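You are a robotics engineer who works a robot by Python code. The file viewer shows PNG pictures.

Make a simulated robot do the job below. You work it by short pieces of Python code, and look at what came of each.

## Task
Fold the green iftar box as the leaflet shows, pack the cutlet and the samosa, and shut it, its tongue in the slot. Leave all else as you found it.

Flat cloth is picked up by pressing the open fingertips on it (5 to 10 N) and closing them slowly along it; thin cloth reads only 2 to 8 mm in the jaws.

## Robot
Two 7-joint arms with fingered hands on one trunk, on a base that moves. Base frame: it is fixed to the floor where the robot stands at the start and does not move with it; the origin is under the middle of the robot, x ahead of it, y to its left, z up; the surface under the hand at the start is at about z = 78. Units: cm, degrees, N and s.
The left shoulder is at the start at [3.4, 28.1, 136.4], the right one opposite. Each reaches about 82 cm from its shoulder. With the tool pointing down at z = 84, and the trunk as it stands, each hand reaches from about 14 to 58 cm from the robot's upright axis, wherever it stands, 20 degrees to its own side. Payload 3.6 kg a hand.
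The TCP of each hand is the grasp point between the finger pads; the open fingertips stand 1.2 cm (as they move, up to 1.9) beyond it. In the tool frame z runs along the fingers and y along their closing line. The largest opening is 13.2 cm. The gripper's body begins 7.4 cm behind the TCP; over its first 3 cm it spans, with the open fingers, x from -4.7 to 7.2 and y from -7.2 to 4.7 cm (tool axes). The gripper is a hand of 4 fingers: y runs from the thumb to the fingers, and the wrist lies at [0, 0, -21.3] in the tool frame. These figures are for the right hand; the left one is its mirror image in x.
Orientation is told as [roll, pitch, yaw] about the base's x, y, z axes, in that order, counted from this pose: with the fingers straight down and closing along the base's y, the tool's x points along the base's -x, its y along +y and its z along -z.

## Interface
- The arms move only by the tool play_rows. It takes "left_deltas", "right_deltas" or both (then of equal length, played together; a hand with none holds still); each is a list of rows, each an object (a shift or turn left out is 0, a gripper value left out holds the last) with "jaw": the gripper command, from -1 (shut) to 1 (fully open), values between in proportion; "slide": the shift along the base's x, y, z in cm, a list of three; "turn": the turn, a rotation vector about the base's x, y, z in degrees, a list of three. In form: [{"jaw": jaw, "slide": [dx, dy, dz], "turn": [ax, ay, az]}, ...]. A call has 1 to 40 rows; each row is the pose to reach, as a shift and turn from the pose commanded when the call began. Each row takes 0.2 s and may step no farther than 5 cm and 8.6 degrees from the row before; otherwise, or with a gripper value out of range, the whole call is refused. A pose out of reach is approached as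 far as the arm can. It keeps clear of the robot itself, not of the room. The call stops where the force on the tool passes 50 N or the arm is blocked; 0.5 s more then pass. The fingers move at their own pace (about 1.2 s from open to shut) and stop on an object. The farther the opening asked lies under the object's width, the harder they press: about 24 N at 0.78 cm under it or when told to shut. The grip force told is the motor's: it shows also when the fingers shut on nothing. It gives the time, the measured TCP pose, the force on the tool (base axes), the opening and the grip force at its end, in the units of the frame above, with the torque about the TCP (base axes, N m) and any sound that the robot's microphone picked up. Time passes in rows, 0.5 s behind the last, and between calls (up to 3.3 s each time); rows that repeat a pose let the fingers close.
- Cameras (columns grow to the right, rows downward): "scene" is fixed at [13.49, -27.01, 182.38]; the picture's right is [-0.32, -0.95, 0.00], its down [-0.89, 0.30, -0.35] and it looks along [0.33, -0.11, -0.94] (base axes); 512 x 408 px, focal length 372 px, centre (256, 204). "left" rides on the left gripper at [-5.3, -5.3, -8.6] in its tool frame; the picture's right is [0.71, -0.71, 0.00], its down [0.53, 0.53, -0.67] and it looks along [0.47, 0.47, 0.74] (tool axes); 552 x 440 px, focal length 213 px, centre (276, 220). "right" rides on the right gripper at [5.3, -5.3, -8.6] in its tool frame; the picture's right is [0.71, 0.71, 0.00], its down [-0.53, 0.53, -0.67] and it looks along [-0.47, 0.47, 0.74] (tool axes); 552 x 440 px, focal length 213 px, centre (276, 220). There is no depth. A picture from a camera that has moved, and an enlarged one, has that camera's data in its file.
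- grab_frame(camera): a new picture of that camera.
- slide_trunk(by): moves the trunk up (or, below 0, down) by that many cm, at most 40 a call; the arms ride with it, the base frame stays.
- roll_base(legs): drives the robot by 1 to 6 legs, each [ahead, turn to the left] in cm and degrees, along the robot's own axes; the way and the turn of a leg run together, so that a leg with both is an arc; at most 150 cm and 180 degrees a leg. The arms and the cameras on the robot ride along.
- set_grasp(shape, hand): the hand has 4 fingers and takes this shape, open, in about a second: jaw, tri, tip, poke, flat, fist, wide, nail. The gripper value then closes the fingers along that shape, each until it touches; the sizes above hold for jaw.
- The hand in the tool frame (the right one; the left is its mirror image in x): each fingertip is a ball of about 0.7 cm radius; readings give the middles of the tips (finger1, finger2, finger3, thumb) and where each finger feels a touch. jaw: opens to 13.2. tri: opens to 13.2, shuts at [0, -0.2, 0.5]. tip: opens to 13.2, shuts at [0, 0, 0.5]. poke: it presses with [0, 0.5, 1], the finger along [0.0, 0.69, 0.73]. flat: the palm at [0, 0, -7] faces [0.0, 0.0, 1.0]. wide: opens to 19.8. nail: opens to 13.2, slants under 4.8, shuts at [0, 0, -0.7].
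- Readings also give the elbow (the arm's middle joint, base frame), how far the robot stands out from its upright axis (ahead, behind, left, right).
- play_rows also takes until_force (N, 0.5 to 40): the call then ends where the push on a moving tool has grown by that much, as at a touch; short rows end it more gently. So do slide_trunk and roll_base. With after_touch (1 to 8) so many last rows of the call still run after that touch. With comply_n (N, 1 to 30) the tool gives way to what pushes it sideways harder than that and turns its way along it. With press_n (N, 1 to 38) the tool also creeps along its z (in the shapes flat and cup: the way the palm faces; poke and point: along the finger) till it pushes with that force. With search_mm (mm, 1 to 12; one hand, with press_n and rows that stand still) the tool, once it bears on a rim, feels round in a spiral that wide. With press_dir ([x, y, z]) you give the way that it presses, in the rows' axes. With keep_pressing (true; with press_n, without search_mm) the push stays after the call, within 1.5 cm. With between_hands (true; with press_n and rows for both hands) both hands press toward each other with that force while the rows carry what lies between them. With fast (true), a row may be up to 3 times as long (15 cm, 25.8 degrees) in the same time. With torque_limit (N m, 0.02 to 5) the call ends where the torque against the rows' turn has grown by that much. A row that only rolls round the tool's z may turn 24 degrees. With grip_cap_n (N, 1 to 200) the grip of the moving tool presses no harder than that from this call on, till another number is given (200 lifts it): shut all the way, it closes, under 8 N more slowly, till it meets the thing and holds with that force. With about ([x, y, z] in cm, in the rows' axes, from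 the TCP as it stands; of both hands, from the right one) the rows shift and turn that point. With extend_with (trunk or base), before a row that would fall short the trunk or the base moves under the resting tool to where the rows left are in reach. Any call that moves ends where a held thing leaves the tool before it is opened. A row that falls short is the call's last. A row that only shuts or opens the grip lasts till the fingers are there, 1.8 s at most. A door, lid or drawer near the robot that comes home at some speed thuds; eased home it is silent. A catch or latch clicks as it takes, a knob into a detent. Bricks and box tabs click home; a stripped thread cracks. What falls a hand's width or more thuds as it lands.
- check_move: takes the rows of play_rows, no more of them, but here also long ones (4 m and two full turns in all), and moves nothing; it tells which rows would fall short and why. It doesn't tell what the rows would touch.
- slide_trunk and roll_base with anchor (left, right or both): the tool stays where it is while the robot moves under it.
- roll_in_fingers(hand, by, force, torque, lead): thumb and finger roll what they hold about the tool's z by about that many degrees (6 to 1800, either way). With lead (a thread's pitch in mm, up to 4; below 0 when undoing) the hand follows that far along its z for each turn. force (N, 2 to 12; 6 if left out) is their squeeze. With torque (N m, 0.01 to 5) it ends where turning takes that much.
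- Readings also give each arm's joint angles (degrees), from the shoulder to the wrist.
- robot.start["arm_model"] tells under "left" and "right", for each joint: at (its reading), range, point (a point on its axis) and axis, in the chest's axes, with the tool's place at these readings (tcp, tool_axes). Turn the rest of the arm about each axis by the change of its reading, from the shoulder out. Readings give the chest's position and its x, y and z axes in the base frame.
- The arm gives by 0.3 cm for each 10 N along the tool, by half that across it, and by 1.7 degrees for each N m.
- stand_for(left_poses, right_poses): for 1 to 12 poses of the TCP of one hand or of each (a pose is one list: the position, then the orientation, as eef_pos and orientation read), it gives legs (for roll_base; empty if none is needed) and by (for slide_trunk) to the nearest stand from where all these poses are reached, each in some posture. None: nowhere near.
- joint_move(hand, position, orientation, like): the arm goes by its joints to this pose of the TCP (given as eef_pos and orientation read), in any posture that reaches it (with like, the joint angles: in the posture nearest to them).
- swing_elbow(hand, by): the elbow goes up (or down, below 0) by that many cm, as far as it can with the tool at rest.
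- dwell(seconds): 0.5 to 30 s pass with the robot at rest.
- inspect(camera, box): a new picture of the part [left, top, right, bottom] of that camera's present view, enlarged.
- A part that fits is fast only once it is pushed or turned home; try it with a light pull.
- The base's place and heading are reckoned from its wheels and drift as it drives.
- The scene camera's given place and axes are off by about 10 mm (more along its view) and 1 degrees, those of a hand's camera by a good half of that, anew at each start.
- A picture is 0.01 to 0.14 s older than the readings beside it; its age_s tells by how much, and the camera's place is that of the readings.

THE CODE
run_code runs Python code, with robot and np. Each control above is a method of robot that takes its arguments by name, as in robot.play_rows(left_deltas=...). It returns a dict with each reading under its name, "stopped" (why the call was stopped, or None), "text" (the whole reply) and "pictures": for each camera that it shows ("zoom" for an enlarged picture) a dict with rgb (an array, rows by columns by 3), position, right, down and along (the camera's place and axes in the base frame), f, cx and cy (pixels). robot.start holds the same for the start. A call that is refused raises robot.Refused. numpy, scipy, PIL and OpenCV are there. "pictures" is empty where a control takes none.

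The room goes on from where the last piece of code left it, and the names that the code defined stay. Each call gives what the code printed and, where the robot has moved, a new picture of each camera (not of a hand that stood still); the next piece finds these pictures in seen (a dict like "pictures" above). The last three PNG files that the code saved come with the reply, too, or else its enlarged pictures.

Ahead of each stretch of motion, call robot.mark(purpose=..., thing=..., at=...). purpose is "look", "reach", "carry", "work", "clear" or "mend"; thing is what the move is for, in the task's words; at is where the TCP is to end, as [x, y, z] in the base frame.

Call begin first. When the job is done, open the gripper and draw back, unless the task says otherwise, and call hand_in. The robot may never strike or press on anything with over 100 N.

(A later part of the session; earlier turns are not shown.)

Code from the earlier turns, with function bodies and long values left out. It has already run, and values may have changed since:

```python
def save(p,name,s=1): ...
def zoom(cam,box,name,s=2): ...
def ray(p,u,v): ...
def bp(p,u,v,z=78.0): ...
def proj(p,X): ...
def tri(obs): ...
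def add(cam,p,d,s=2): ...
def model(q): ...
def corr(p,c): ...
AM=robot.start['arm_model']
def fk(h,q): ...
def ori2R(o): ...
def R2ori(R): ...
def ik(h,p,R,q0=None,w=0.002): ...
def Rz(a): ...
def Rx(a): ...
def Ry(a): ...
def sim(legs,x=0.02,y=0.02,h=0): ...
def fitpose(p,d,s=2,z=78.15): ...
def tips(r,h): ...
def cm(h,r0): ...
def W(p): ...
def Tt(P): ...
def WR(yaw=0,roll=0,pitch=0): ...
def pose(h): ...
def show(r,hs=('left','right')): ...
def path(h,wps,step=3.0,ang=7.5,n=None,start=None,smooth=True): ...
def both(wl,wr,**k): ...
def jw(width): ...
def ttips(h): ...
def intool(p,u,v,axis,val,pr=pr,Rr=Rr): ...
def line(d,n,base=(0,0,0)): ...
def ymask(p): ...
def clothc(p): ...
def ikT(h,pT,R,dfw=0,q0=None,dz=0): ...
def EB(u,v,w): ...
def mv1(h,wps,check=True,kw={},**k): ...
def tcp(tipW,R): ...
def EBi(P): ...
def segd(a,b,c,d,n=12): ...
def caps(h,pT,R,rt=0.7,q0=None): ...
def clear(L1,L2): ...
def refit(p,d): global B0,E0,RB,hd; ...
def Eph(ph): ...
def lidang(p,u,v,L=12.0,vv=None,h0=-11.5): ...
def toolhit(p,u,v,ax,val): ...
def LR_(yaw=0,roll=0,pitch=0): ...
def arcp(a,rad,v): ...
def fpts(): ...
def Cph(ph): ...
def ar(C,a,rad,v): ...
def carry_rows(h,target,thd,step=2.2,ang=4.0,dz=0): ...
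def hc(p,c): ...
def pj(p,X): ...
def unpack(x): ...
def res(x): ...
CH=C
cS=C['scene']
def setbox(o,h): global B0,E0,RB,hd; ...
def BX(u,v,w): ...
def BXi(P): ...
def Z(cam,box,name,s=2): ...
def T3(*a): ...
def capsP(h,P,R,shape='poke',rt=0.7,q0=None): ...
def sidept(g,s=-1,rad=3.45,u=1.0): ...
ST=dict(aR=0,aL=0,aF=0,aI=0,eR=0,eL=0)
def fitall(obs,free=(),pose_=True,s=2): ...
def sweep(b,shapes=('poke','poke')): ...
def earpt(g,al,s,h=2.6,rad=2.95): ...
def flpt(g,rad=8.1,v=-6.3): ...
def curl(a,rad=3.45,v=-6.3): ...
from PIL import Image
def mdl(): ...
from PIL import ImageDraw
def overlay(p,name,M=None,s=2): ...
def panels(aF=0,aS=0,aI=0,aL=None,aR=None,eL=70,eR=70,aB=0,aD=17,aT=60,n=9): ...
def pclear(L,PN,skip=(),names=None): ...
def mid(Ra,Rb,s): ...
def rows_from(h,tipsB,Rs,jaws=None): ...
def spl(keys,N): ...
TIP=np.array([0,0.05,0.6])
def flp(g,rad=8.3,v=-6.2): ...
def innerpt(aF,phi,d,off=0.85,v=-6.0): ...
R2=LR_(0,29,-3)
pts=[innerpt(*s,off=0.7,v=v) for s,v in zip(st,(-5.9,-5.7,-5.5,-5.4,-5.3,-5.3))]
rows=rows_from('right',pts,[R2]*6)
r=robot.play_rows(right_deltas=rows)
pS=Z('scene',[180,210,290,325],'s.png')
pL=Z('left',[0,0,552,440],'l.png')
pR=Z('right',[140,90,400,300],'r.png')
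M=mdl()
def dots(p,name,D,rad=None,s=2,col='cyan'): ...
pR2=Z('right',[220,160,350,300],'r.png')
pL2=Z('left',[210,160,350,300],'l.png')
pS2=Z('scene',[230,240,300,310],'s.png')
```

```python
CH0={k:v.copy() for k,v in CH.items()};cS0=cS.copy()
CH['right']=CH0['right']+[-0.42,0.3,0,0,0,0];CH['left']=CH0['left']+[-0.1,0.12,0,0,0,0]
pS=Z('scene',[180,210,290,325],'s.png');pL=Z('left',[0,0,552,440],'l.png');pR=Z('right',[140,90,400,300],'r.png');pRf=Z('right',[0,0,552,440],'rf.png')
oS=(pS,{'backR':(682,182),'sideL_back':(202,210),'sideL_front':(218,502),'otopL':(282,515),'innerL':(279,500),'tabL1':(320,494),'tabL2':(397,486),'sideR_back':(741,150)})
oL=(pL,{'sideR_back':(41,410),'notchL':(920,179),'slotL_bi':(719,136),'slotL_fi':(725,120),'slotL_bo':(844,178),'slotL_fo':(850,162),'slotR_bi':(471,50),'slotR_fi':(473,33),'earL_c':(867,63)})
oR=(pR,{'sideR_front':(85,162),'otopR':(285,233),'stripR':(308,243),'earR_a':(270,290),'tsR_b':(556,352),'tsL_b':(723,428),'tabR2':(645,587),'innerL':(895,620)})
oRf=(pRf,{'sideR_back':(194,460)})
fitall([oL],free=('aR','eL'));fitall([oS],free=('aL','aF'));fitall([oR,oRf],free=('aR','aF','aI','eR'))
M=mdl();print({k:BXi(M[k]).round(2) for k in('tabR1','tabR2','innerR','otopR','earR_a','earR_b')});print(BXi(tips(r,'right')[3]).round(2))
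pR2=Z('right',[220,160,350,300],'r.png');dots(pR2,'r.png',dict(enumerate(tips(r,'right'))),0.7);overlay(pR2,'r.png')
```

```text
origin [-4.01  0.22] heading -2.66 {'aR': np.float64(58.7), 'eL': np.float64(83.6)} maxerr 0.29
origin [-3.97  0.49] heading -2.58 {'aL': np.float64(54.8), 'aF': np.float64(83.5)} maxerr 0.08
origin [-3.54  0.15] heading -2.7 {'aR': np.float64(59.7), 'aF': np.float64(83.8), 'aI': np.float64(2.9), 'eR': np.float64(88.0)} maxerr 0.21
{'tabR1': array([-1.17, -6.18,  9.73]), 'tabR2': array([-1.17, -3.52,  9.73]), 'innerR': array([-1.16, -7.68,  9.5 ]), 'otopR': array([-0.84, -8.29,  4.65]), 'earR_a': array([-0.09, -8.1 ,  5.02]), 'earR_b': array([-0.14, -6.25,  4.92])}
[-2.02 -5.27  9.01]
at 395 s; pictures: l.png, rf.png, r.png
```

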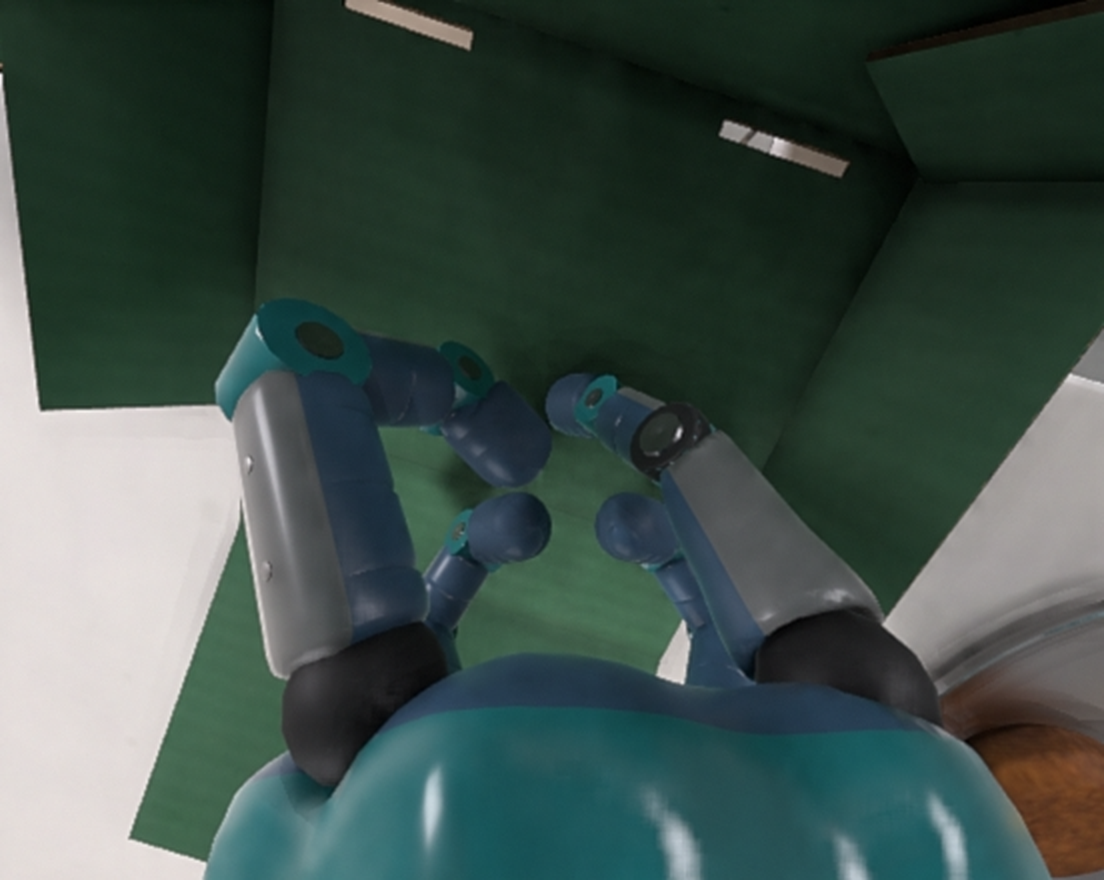

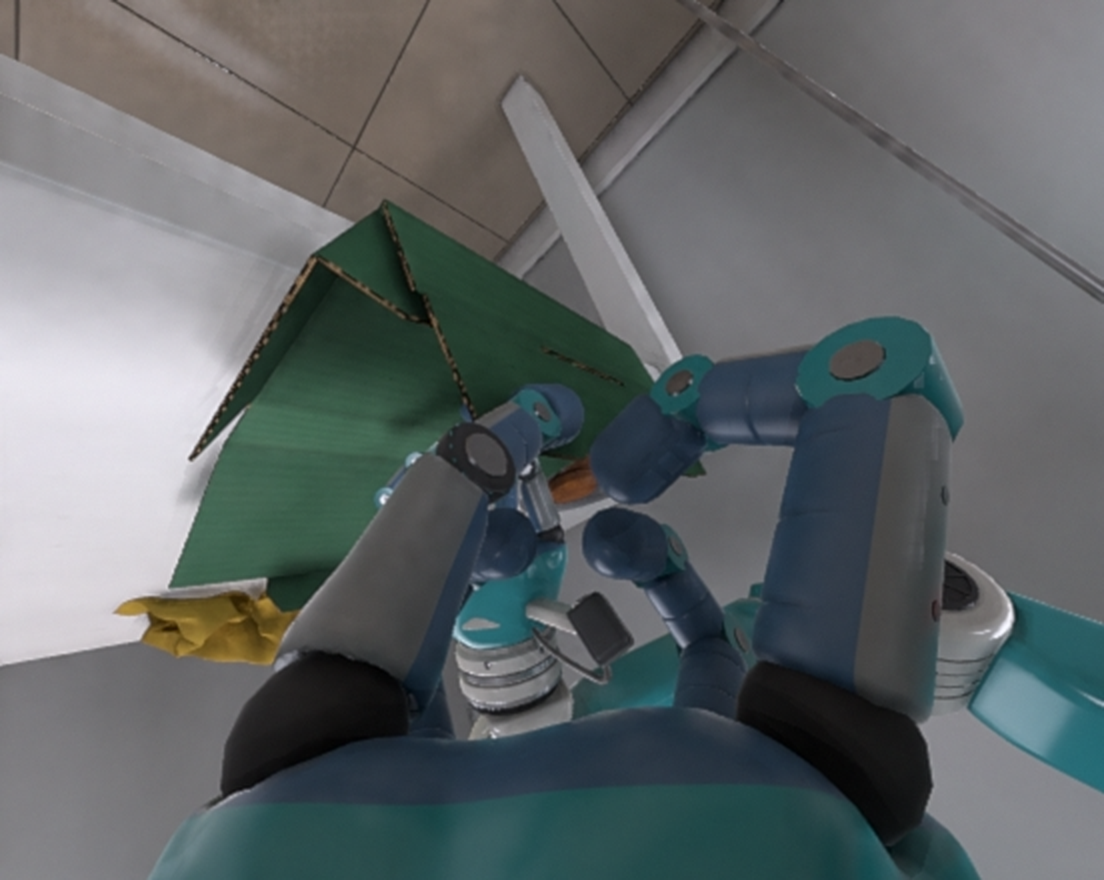

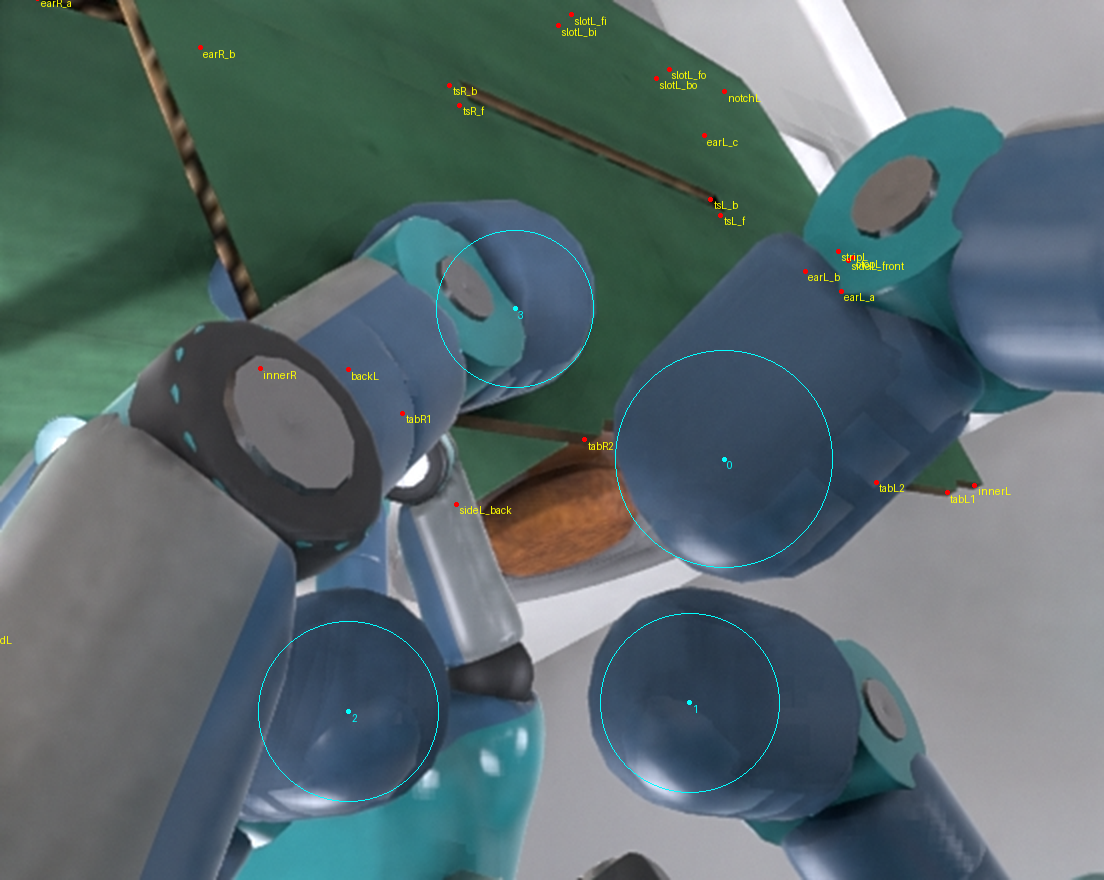

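```python
def edgept(aF,phi,v=-5.3,rb=0.78,n0=45):
    dr=lambda a:np.array([-np.cos(np.radians(a)),np.sin(np.radians(a))])
    ai=aF+phi; nb=max(n0,ai-90); d=4.5-rb*np.radians(max(0,ai-90-n0))
    p=np.array([-0.42,0.12])+4.53*dr(aF)+0.6*dr(aF+phi/2)+d*dr(ai)+rb*dr(nb)
    return (p[0],v,p[1])
pr,Rr=pose('right');tr=BXi(pr+Rr@TIP);print(tr)
pts=[(-2.1,-5.3,9.7),(-2.0,-5.3,10.15)]+[edgept(85,ph) for ph in (8,18,29,40,51,62)];print(np.round(pts,2))
rows=rows_from('right',pts,[R2]*len(pts))
print(robot.check_move(right_deltas=rows)['text'][:20],sweep(dict(right_deltas=rows)))
robot.mark(purpose='work',thing='inner front wall of the box',at=[float(x) for x in tcp(BX(*pts[-1]),R2)])
r=robot.play_rows(right_deltas=rows);show(r);print([BXi(t).round(2) for t in tips(r,'left')][3],[BXi(t).round(2) for t in tips(r,'right')][3])
pS=Z('scene',[180,210,290,325],'s.png');pL=Z('left',[0,0,552,440],'l.png');pR=Z('right',[140,60,400,300],'r.png')
```

```text
[-2.03 -5.2   8.98]
[[-2.1  -5.3   9.7 ]
 [-2.   -5.3  10.15]
 [-1.14 -5.3  10.28]
 [-0.31 -5.3  10.17]
 [ 0.56 -5.3   9.89]
 [ 1.37 -5.3   9.45]
 [ 2.08 -5.3   8.87]
 [ 2.66 -5.3   8.19]]
every row is in reac (np.float64(3.13), 'cam', 'f11')
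t 396.9 stopped: None
  left T [4.55 1.86 1.38] ori [-13.1, -20.0, -128.5] F [ 1.13  0.51 10.6 ] w 0.03 g 0.1 q [ 43.  11. -49.  75.  62. -97.  26.]
  right T [-1.51 -5.47  8.43] ori [29.1, -3.0, -13.5] F [-0.36 -0.27  0.8 ] w 0.0 g 0.0 q [ 30.  33. -54. 125.  48. -78. -11.]
  > left_touch: [-, -, -, [0.39, -0.03, 1.23]]
  > right_touch: [-, -, -, [-0.35, 0.05, 1.18]]
  > right joints allow a turn about the tool's z of: [170.0, -310.0]
[7.91 2.03 0.93] [ 2.31 -5.23  8.11]
at 397 s; pictures: scene, right, s.png, l.png, r.png
```

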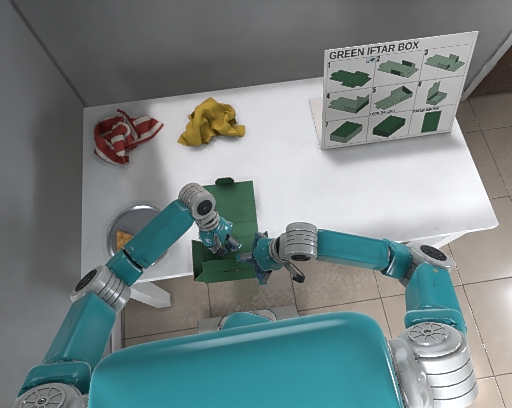

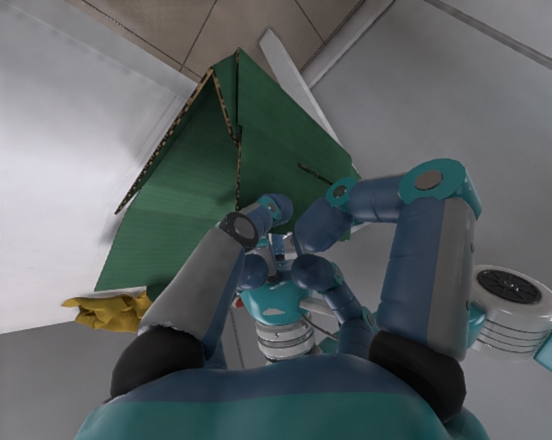

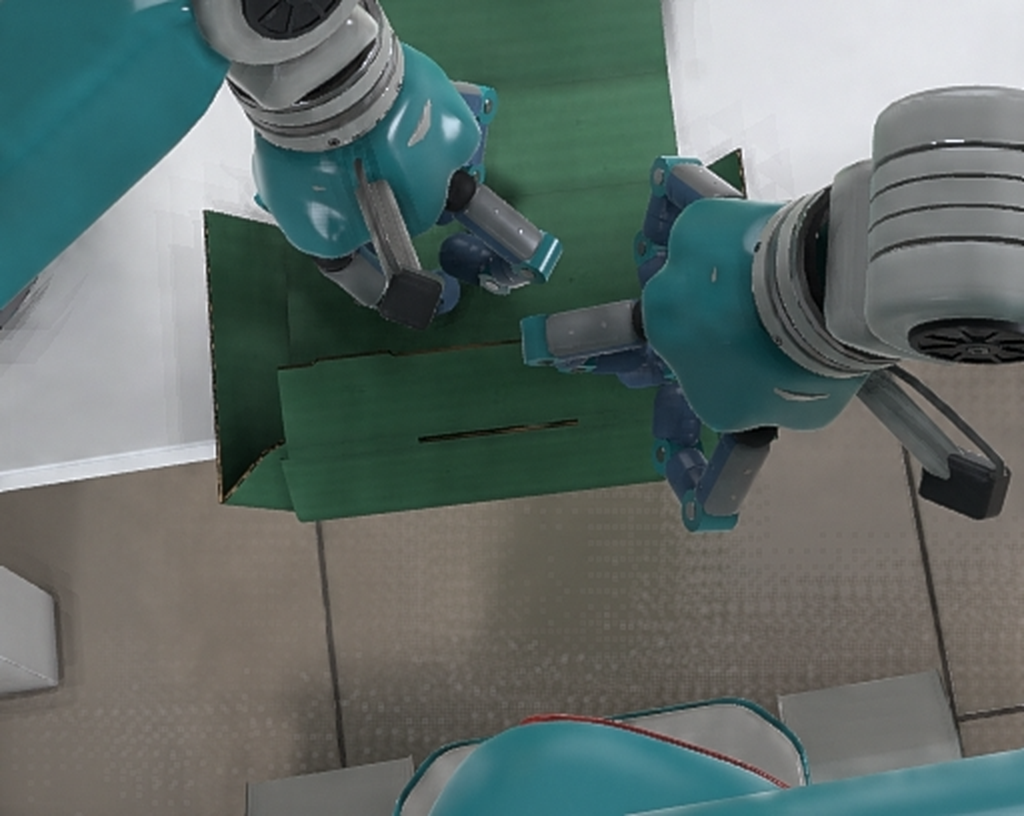

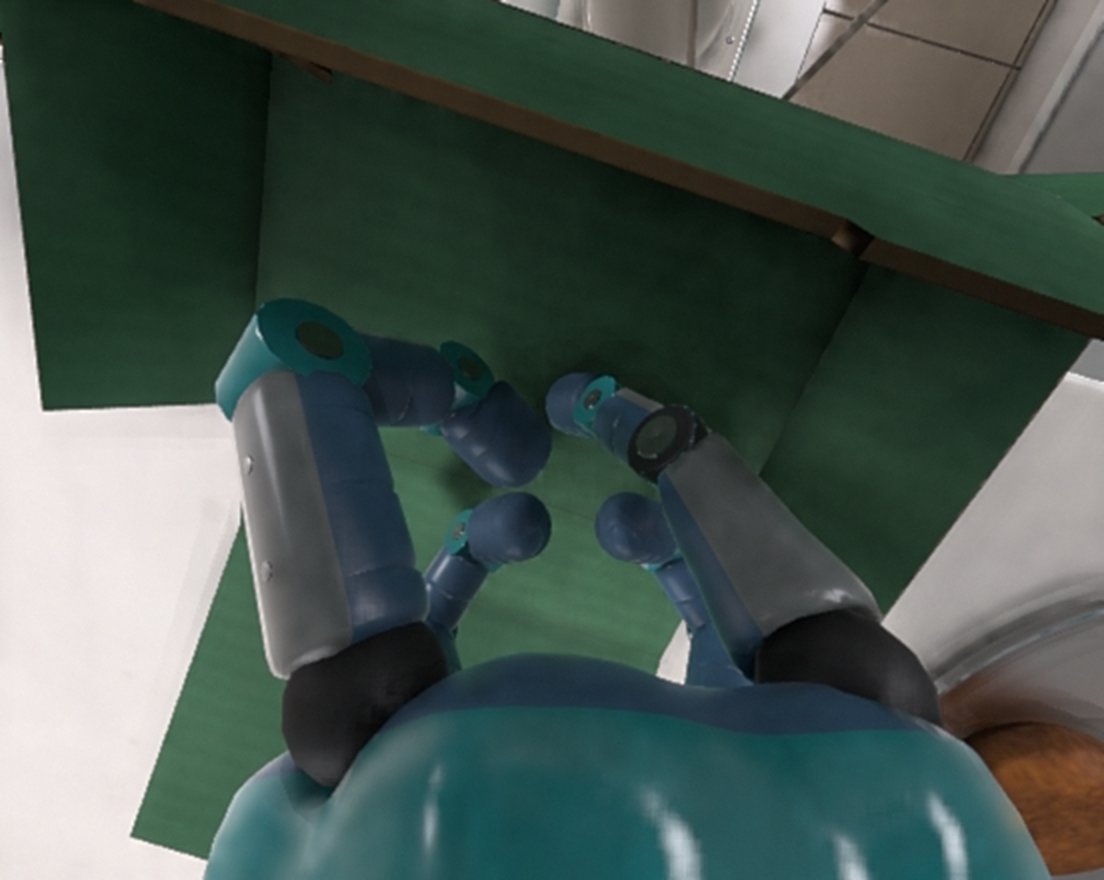

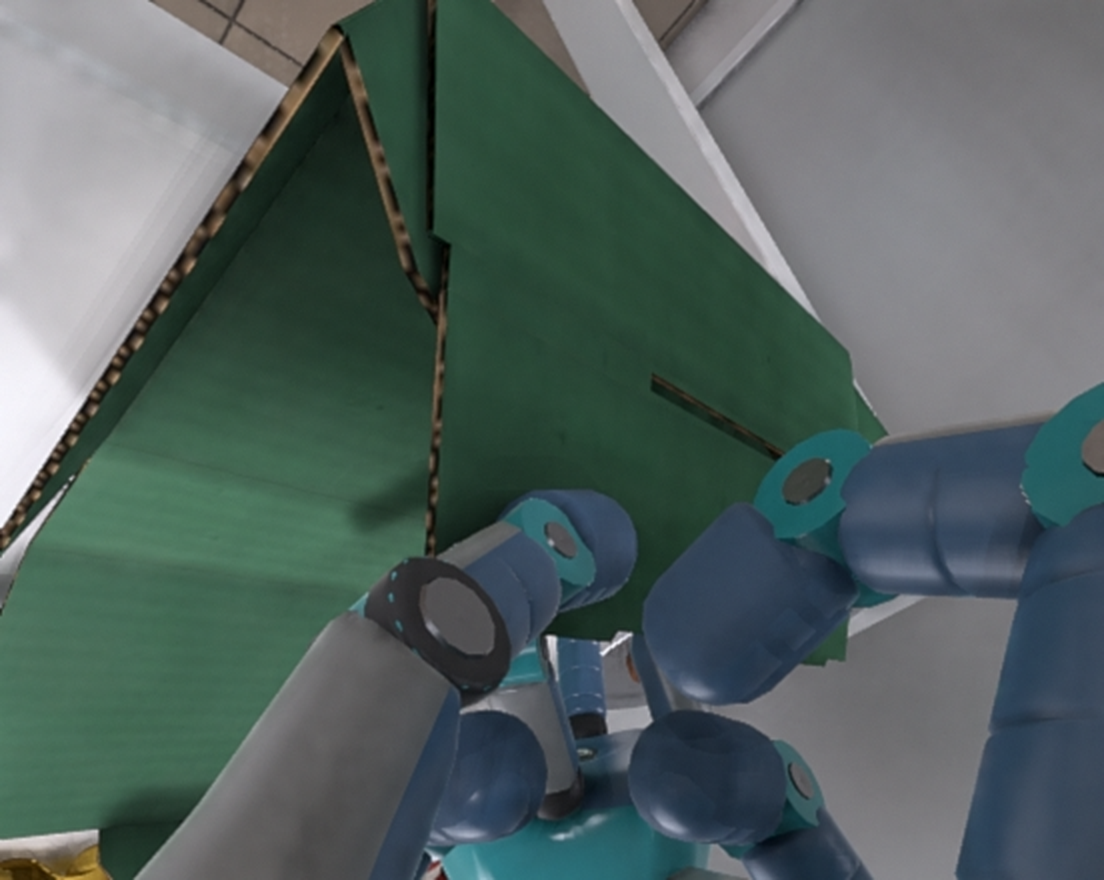

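```python
pr,Rr=pose('right');tr=BXi(pr+Rr@TIP);pl,Rl=pose('left');tl=BXi(pl+Rl@TIP);print(tr,tl)
RJ=LR_(45,10,0);LJ=LR_(-135,8,15)
N=11
kr=[(0,tr,Rr),(2,(0.2,-5.6,8.9),mid(Rr,RJ,0.08)),(4,(-2.4,-6.2,9.6),mid(Rr,RJ,0.27)),(7,(-4.4,-7.3,10.8),mid(Rr,RJ,0.6)),(11,(-4.6,-8,11.8),RJ)]
kl=[(0,tl,Rl),(3,tl,Rl),(5,tl+[0.1,0.1,2.2],mid(Rl,LJ,0.12)),(8,(8.9,5.5,6.2),mid(Rl,LJ,0.6)),(11,(9.2,9.3,7.0),LJ)]
b=dict(left_deltas=rows_from('left',*spl(kl,N)),right_deltas=rows_from('right',*spl(kr,N)))
print(robot.check_move(**b)['text'][:300]);print(sweep(b))
Ps,Rs=spl(kl,N)
print([pclear(capsP('left',tcp(BX(*t),R),R)[0],panels(aF=84),names=('sideL','earL','lid','inner'))[0] for t,R in zip(Ps,Rs)])
Ps,Rs=spl(kr,N)
print([pclear(capsP('right',tcp(BX(*t),R),R)[0],panels(aF=g,aS=2,aI=2),skip=('f30',),names=('inner',))[0] for t,R,g in zip(Ps,Rs,[106,98,90,82,76,72,70,70,70,70,70])])
Lo=capsP('left',tcp(BX(9.2,9.3,7.0),LJ),LJ,'jaw',7.3);Ro=capsP('right',tcp(BX(-4.6,-8,11.8),RJ),RJ,'jaw',7.3)
print(Lo[1].round(),Ro[1].round(),clear(Lo[0],Ro[0]),pclear(Lo[0],panels(aF=84)),pclear(Ro[0],panels(aF=84)))
```

```text
[ 2.33 -5.18  7.93] [7.83 1.94 0.82]
every row is in reach
left fingertips at the last pose, as now bent (base frame): [[43.2, -21.9, 88.1], [45.7, -22.4, 87.4], [46.4, -19.9, 87.7], [44.1, -20.3, 84.8]]
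right fingertips at the last pose, as now bent (base frame): [[25.5, -35.8, 92.9], [26.1, -33.2, 93.4], [28.7, -33.8, 93.4], [27.1, -
(np.float64(3.84), 'cam', 'f11')
[(np.float64(1.26), 'f01', 'sideL'), (np.float64(1.26), 'f01', 'sideL'), (np.float64(1.26), 'f01', 'sideL'), (np.float64(1.89), 'f01', 'sideL'), (np.float64(2.8), 'f01', 'sideL'), (np.float64(3.75), 'f01', 'sideL'), (np.float64(4.36), 'f01', 'sideL'), (np.float64(4.62), 'f00', 'sideL'), (np.float64(4.18), 'f30', 'sideL'), (np.float64(3.48), 'f30', 'sideL'), (np.float64(2.91), 'f30', 'sideL')]
[(np.float64(0.45), 'f31', 'inner'), (np.float64(0.25), 'f31', 'inner'), (np.float64(0.33), 'f31', 'inner'), (np.float64(0.44), 'f31', 'inner'), (np.float64(0.87), 'f31', 'inner'), (np.float64(1.52), 'f31', 'inner'), (np.float64(2.05), 'f31', 'inner'), (np.float64(2.43), 'f31', 'inner'), (np.float64(2.76), 'f31', 'inner'), (np.float64(3.05), 'f31', 'inner'), (np.float64(3.26), 'f31', 'inner')]
[  52.   18.  -55.   86.   62. -112.   18.] [ 48.  31. -68. 136.  56. -98. -29.] (np.float64(6.4), 'f20', 'f20') [(np.float64(4.05), 'f10', 'back'), (np.float64(4.16), 'f20', 'inner')] [(np.float64(2.75), 'f20', 'inner'), (np.float64(4.26), 'f21', 'inner')]
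at 397 s; pictures: scene
```

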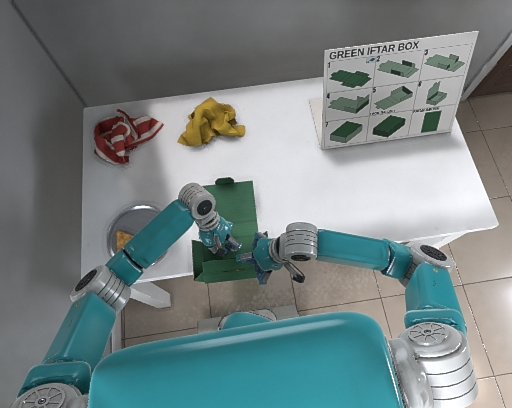

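```python
robot.mark(purpose='reach',thing='left side wall of the box',at=[float(x) for x in tcp(BX(9.2,9.3,7.0),LJ)])
r=robot.play_rows(**b);show(r)
try:
    r=robot.set_grasp(shape='jaw',hand='both')
except Exception as e:
    print(e); r=robot.set_grasp(shape='jaw',hand='left'); r=robot.set_grasp(shape='jaw',hand='right')
show(r);print(r['left_fingertips'],r['right_fingertips']);print(AM['left']['range'])
pS=Z('scene',[180,210,290,325],'s.png');pL=Z('left',[0,0,552,440],'l.png');pR=Z('right',[0,0,552,440],'r.png')
dots(pL,'l.png',dict(enumerate(tips(r,'left'))),0.7);dots(pR,'r.png',dict(enumerate(tips(r,'right'))),0.7)
```

```text
t 399.7 stopped: None
  left T [6.07 9.12 7.27] ori [-16.1, -5.2, -148.1] F [0.4  0.58 0.8 ] w 0.03 g 0.0 q [  60.   23.  -67.   87.   74. -102.   23.]
  right T [-8.22 -7.75 12.48] ori [6.8, -6.8, 31.9] F [ 0.43 -0.12 -1.2 ] w 0.0 g 0.0 q [ 48.  30. -67. 136.  57. -99. -29.]
  > left joints allow a turn about the tool's z of: [190.0, -150.0]
  > right joints allow a turn about the tool's z of: [210.0, -210.0]
no such shape or hand
t 401.5 stopped: None
  left T [6.04 9.13 7.28] ori [-16.1, -5.2, -148.0] F [-0.1  -0.02 -0.1 ] w 13.13 g 0.0 q [  59.   23.  -67.   87.   74. -102.   23.]
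  right T [-8.21 -7.76 12.46] ori [6.9, -6.8, 31.8] F [-0.21  0.06  0.  ] w 13.13 g 0.1 q [ 48.  30. -67. 136.  57. -99. -29.]
[[-7.21, 0.06, 0.61], [-0.01, 7.36, 0.52], [7.21, 0.01, 0.49], [0.01, -7.33, 0.43]] [[7.16, -0.04, 0.6], [-0.03, 7.09, 0.67], [-7.15, 0.02, 0.68], [0.02, -7.2, 0.59]]
[[-66.0, 170.0], [-23.0, 147.0], [-147.0, 147.0], [2.0, 144.0], [-164.0, 164.0], [-115.0, 115.0], [-172.0, 172.0]]
at 401 s; pictures: scene, right, left, s.png, l.png, r.png
```

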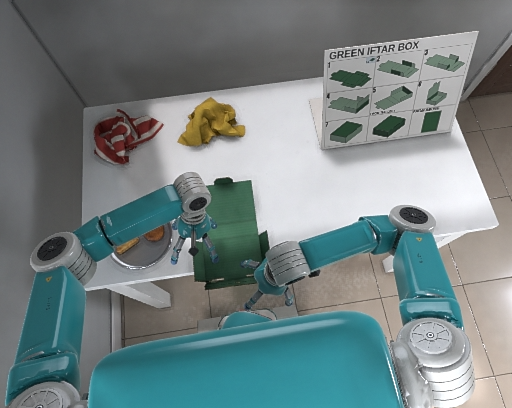

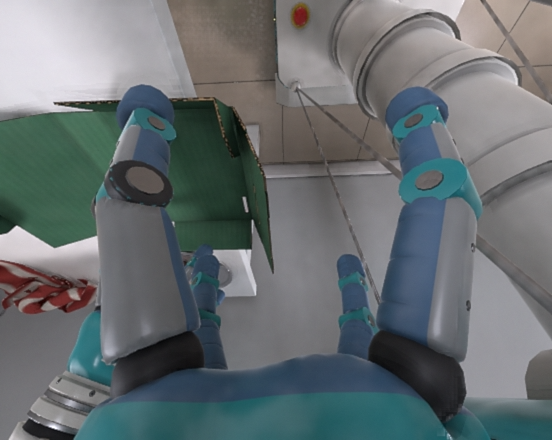

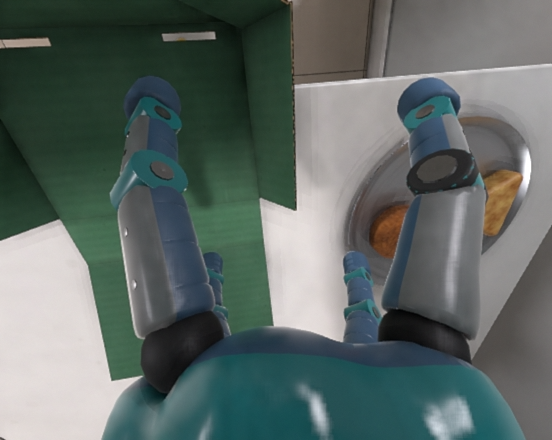

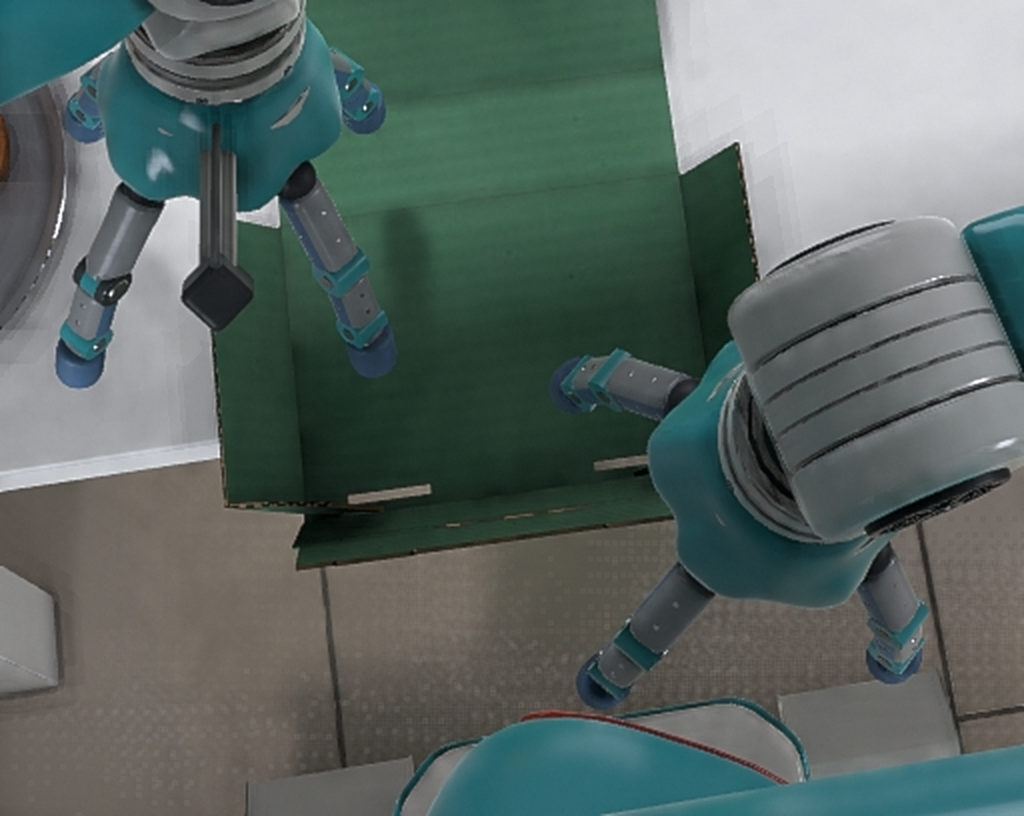

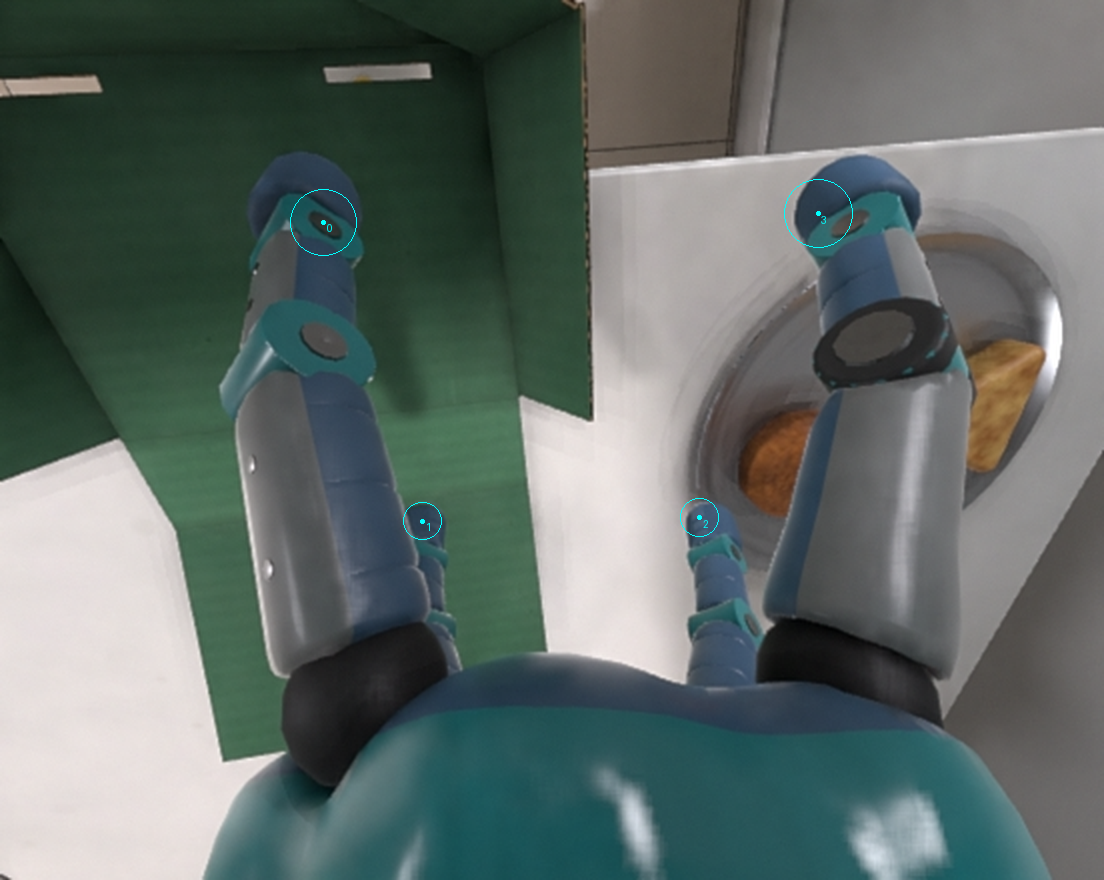

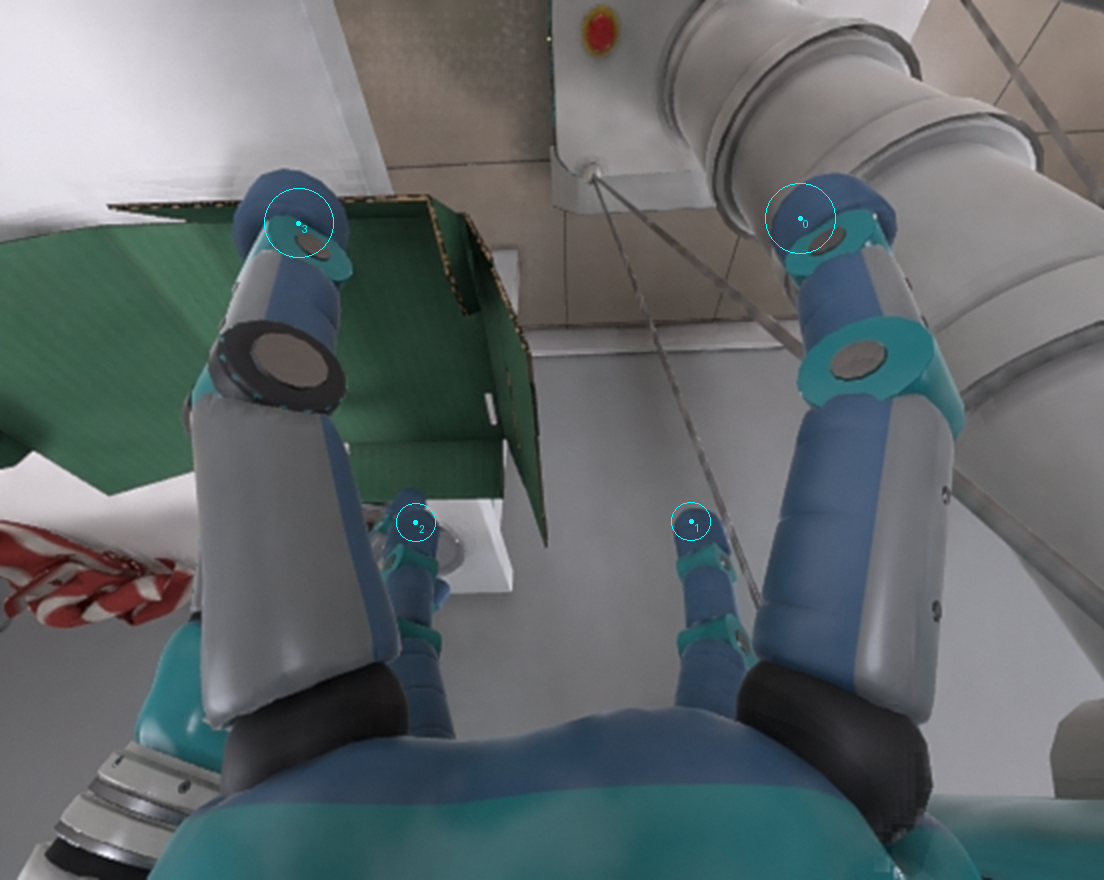

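```python
CH['left']=CH['left']+[-0.18,0,0,0,0,0];CH['right']=CH['right']+[-0.12,0,0,0,0,0]
pL=Z('left',[0,0,552,440],'l.png');pR=Z('right',[0,0,552,440],'r.png')
ST.update(aF=68,aI=5,eL=80,eR=80)
oS=(pS,{'backR':(680,176),'backL':(281,228),'sideR_back':(738,143),'sideL_front':(226,506),'otopL':(292,546),'innerL':(296,569),'slotL_bo':(347,495),'slotL_bi':(429,485),'slotR_bi':(594,462),'earL_c':(383,510)})
oL=(pL,{'backL':(519,394),'sideL_back':(590,419),'backR':(120,438),'notchL':(483,56),'sideL_front':(578,8),'slotL_bi':(325,83),'slotL_fi':(323,66),'slotL_bo':(431,79),'slotL_fo':(430,63),'slotR_bi':(102,93),'slotR_fi':(97,75)})
oR=(pR,{'sideR_back':(108,207),'sideR_front':(429,199),'otopR':(488,254),'innerR':(526,350),'innerL':(546,545),'earR_b':(465,313),'sideL_front':(501,497),'notchL':(503,440)})
fitall([oS],free=('aL','aR','aF','aI','eL'));fitall([oR],free=('aR','aF','aI','eR'));fitall([oL],free=('aL',))
print([BXi(t).round(2) for t in tips(r,'left')])
```

```text
origin [-3.92  0.24] heading -1.39 {'aL': np.float64(56.2), 'aR': np.float64(59.8), 'aF': np.float64(70.1), 'aI': np.float64(1.2), 'eL': np.float64(80.3)} maxerr 0.14
origin [-3.62 -0.12] heading -1.37 {'aR': np.float64(61.7), 'aF': np.float64(70.0), 'aI': np.float64(1.5), 'eR': np.float64(81.3)} maxerr 0.15
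origin [-3.95 -0.03] heading -1.21 {'aL': np.float64(55.8)} maxerr 0.1
[array([4.47, 4.46, 7.33]), array([14.38,  4.18,  4.75]), array([14.87, 14.38,  6.15]), array([ 4.96, 14.67,  8.89])]
at 401 s; pictures: l.png, r.png
```

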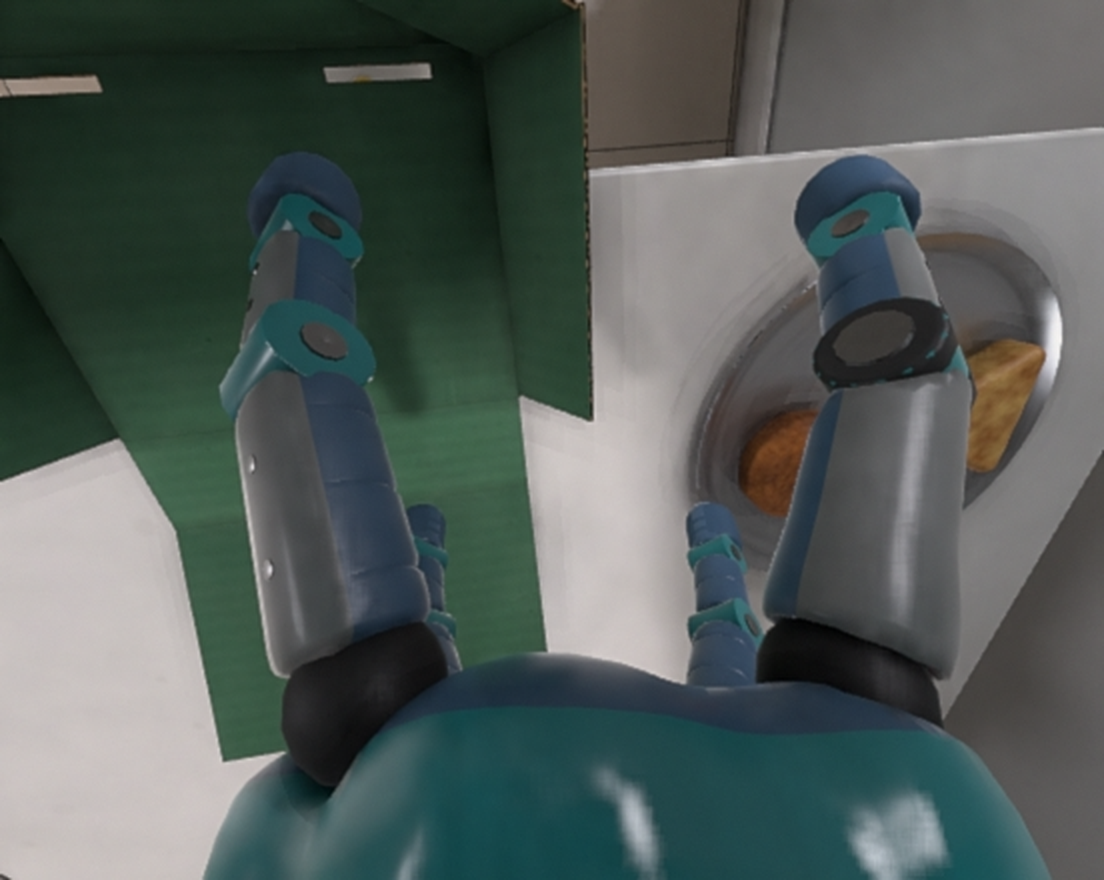

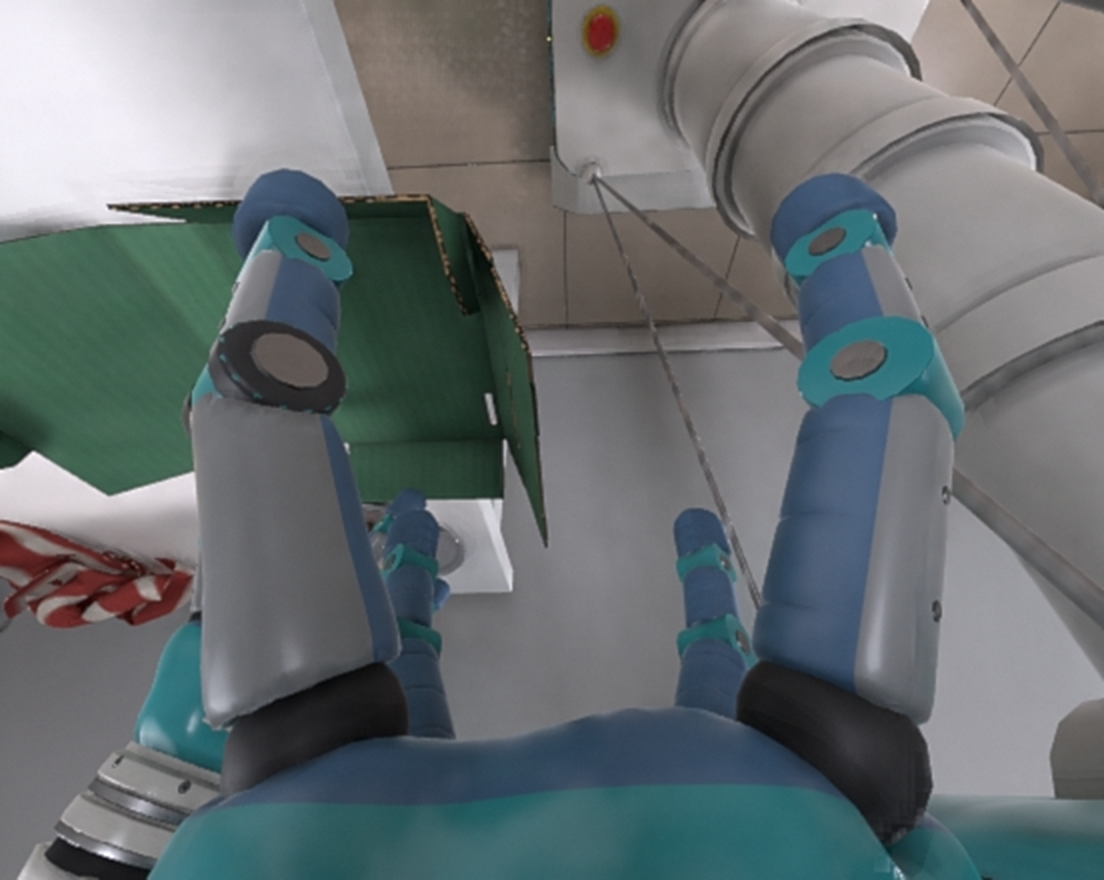

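```python
LJ=LR_(-135,9,14);pl,Rl=pose('left');tl=BXi(pl+Rl@TIP);print(tl)
pts=[(9.3,9.4,6.3),(9.0,9.4,5.2),(8.7,9.4,4.1),(8.6,9.3,3.35),(8.6,9.1,3.05),(8.6,8.85,2.8),(8.6,8.6,2.6),(8.6,8.45,2.45),(8.6,8.4,2.4),(8.6,8.4,2.4),(8.6,8.4,2.4)]
ws=[10.5,8.5,7.2,6.6,5.2,3.9,2.6,1.4,0,0,0]
rows=rows_from('left',pts,[mid(Rl,LJ,min(1,(i+1)/3)) for i in range(len(pts))],[jw(w) for w in ws])
print(robot.check_move(left_deltas=rows)['text'][:60])
robot.mark(purpose='reach',thing='left side wall of the box',at=[float(x) for x in tcp(BX(*pts[-1]),LJ)])
r=robot.play_rows(left_deltas=rows,grip_cap_n=24);show(r,['left']);print(r['left_fingertips'],[BXi(t).round(2) for t in tips(r,'left')])
pS=Z('scene',[180,210,290,325],'s.png');pL=Z('left',[0,0,552,440],'l.png');pR=Z('right',[160,80,330,300],'r.png')
```

```text
[9.66 9.42 6.69]
every row is in reach
left fingertips at the last pose, as n
t 404.2 stopped: None
  left T [5.06 8.15 2.97] ori [-16.1, -3.6, -147.6] F [0.91 0.57 1.8 ] w 2.01 g 23.5 q [ 57.  20. -70.  83.  69. -98.  23.]
  > left_mean force: [-0.07, -0.02, 1.34]
  > left_touch: [[-0.2, -0.14, 0.5], [0.19, 0.44, 0.61], [0.44, 0.2, 0.29], [-0.39, -0.9, -0.03]]
  > right_mean force: [-0.25, -0.11, -0.54]
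  > left joints allow a turn about the tool's z of: [200.0, -160.0]
[[-0.49, -0.02, 0.02], [0.0, 0.78, 0.14], [0.85, 0.05, 0.19], [-0.07, -1.07, 0.09]] [array([8.46, 8.04, 2.99]), array([9.3 , 7.84, 2.62]), array([9.43, 8.95, 2.72]), array([8.05, 9.09, 3.18])]
at 404 s; pictures: scene, left, s.png, l.png, r.png
```

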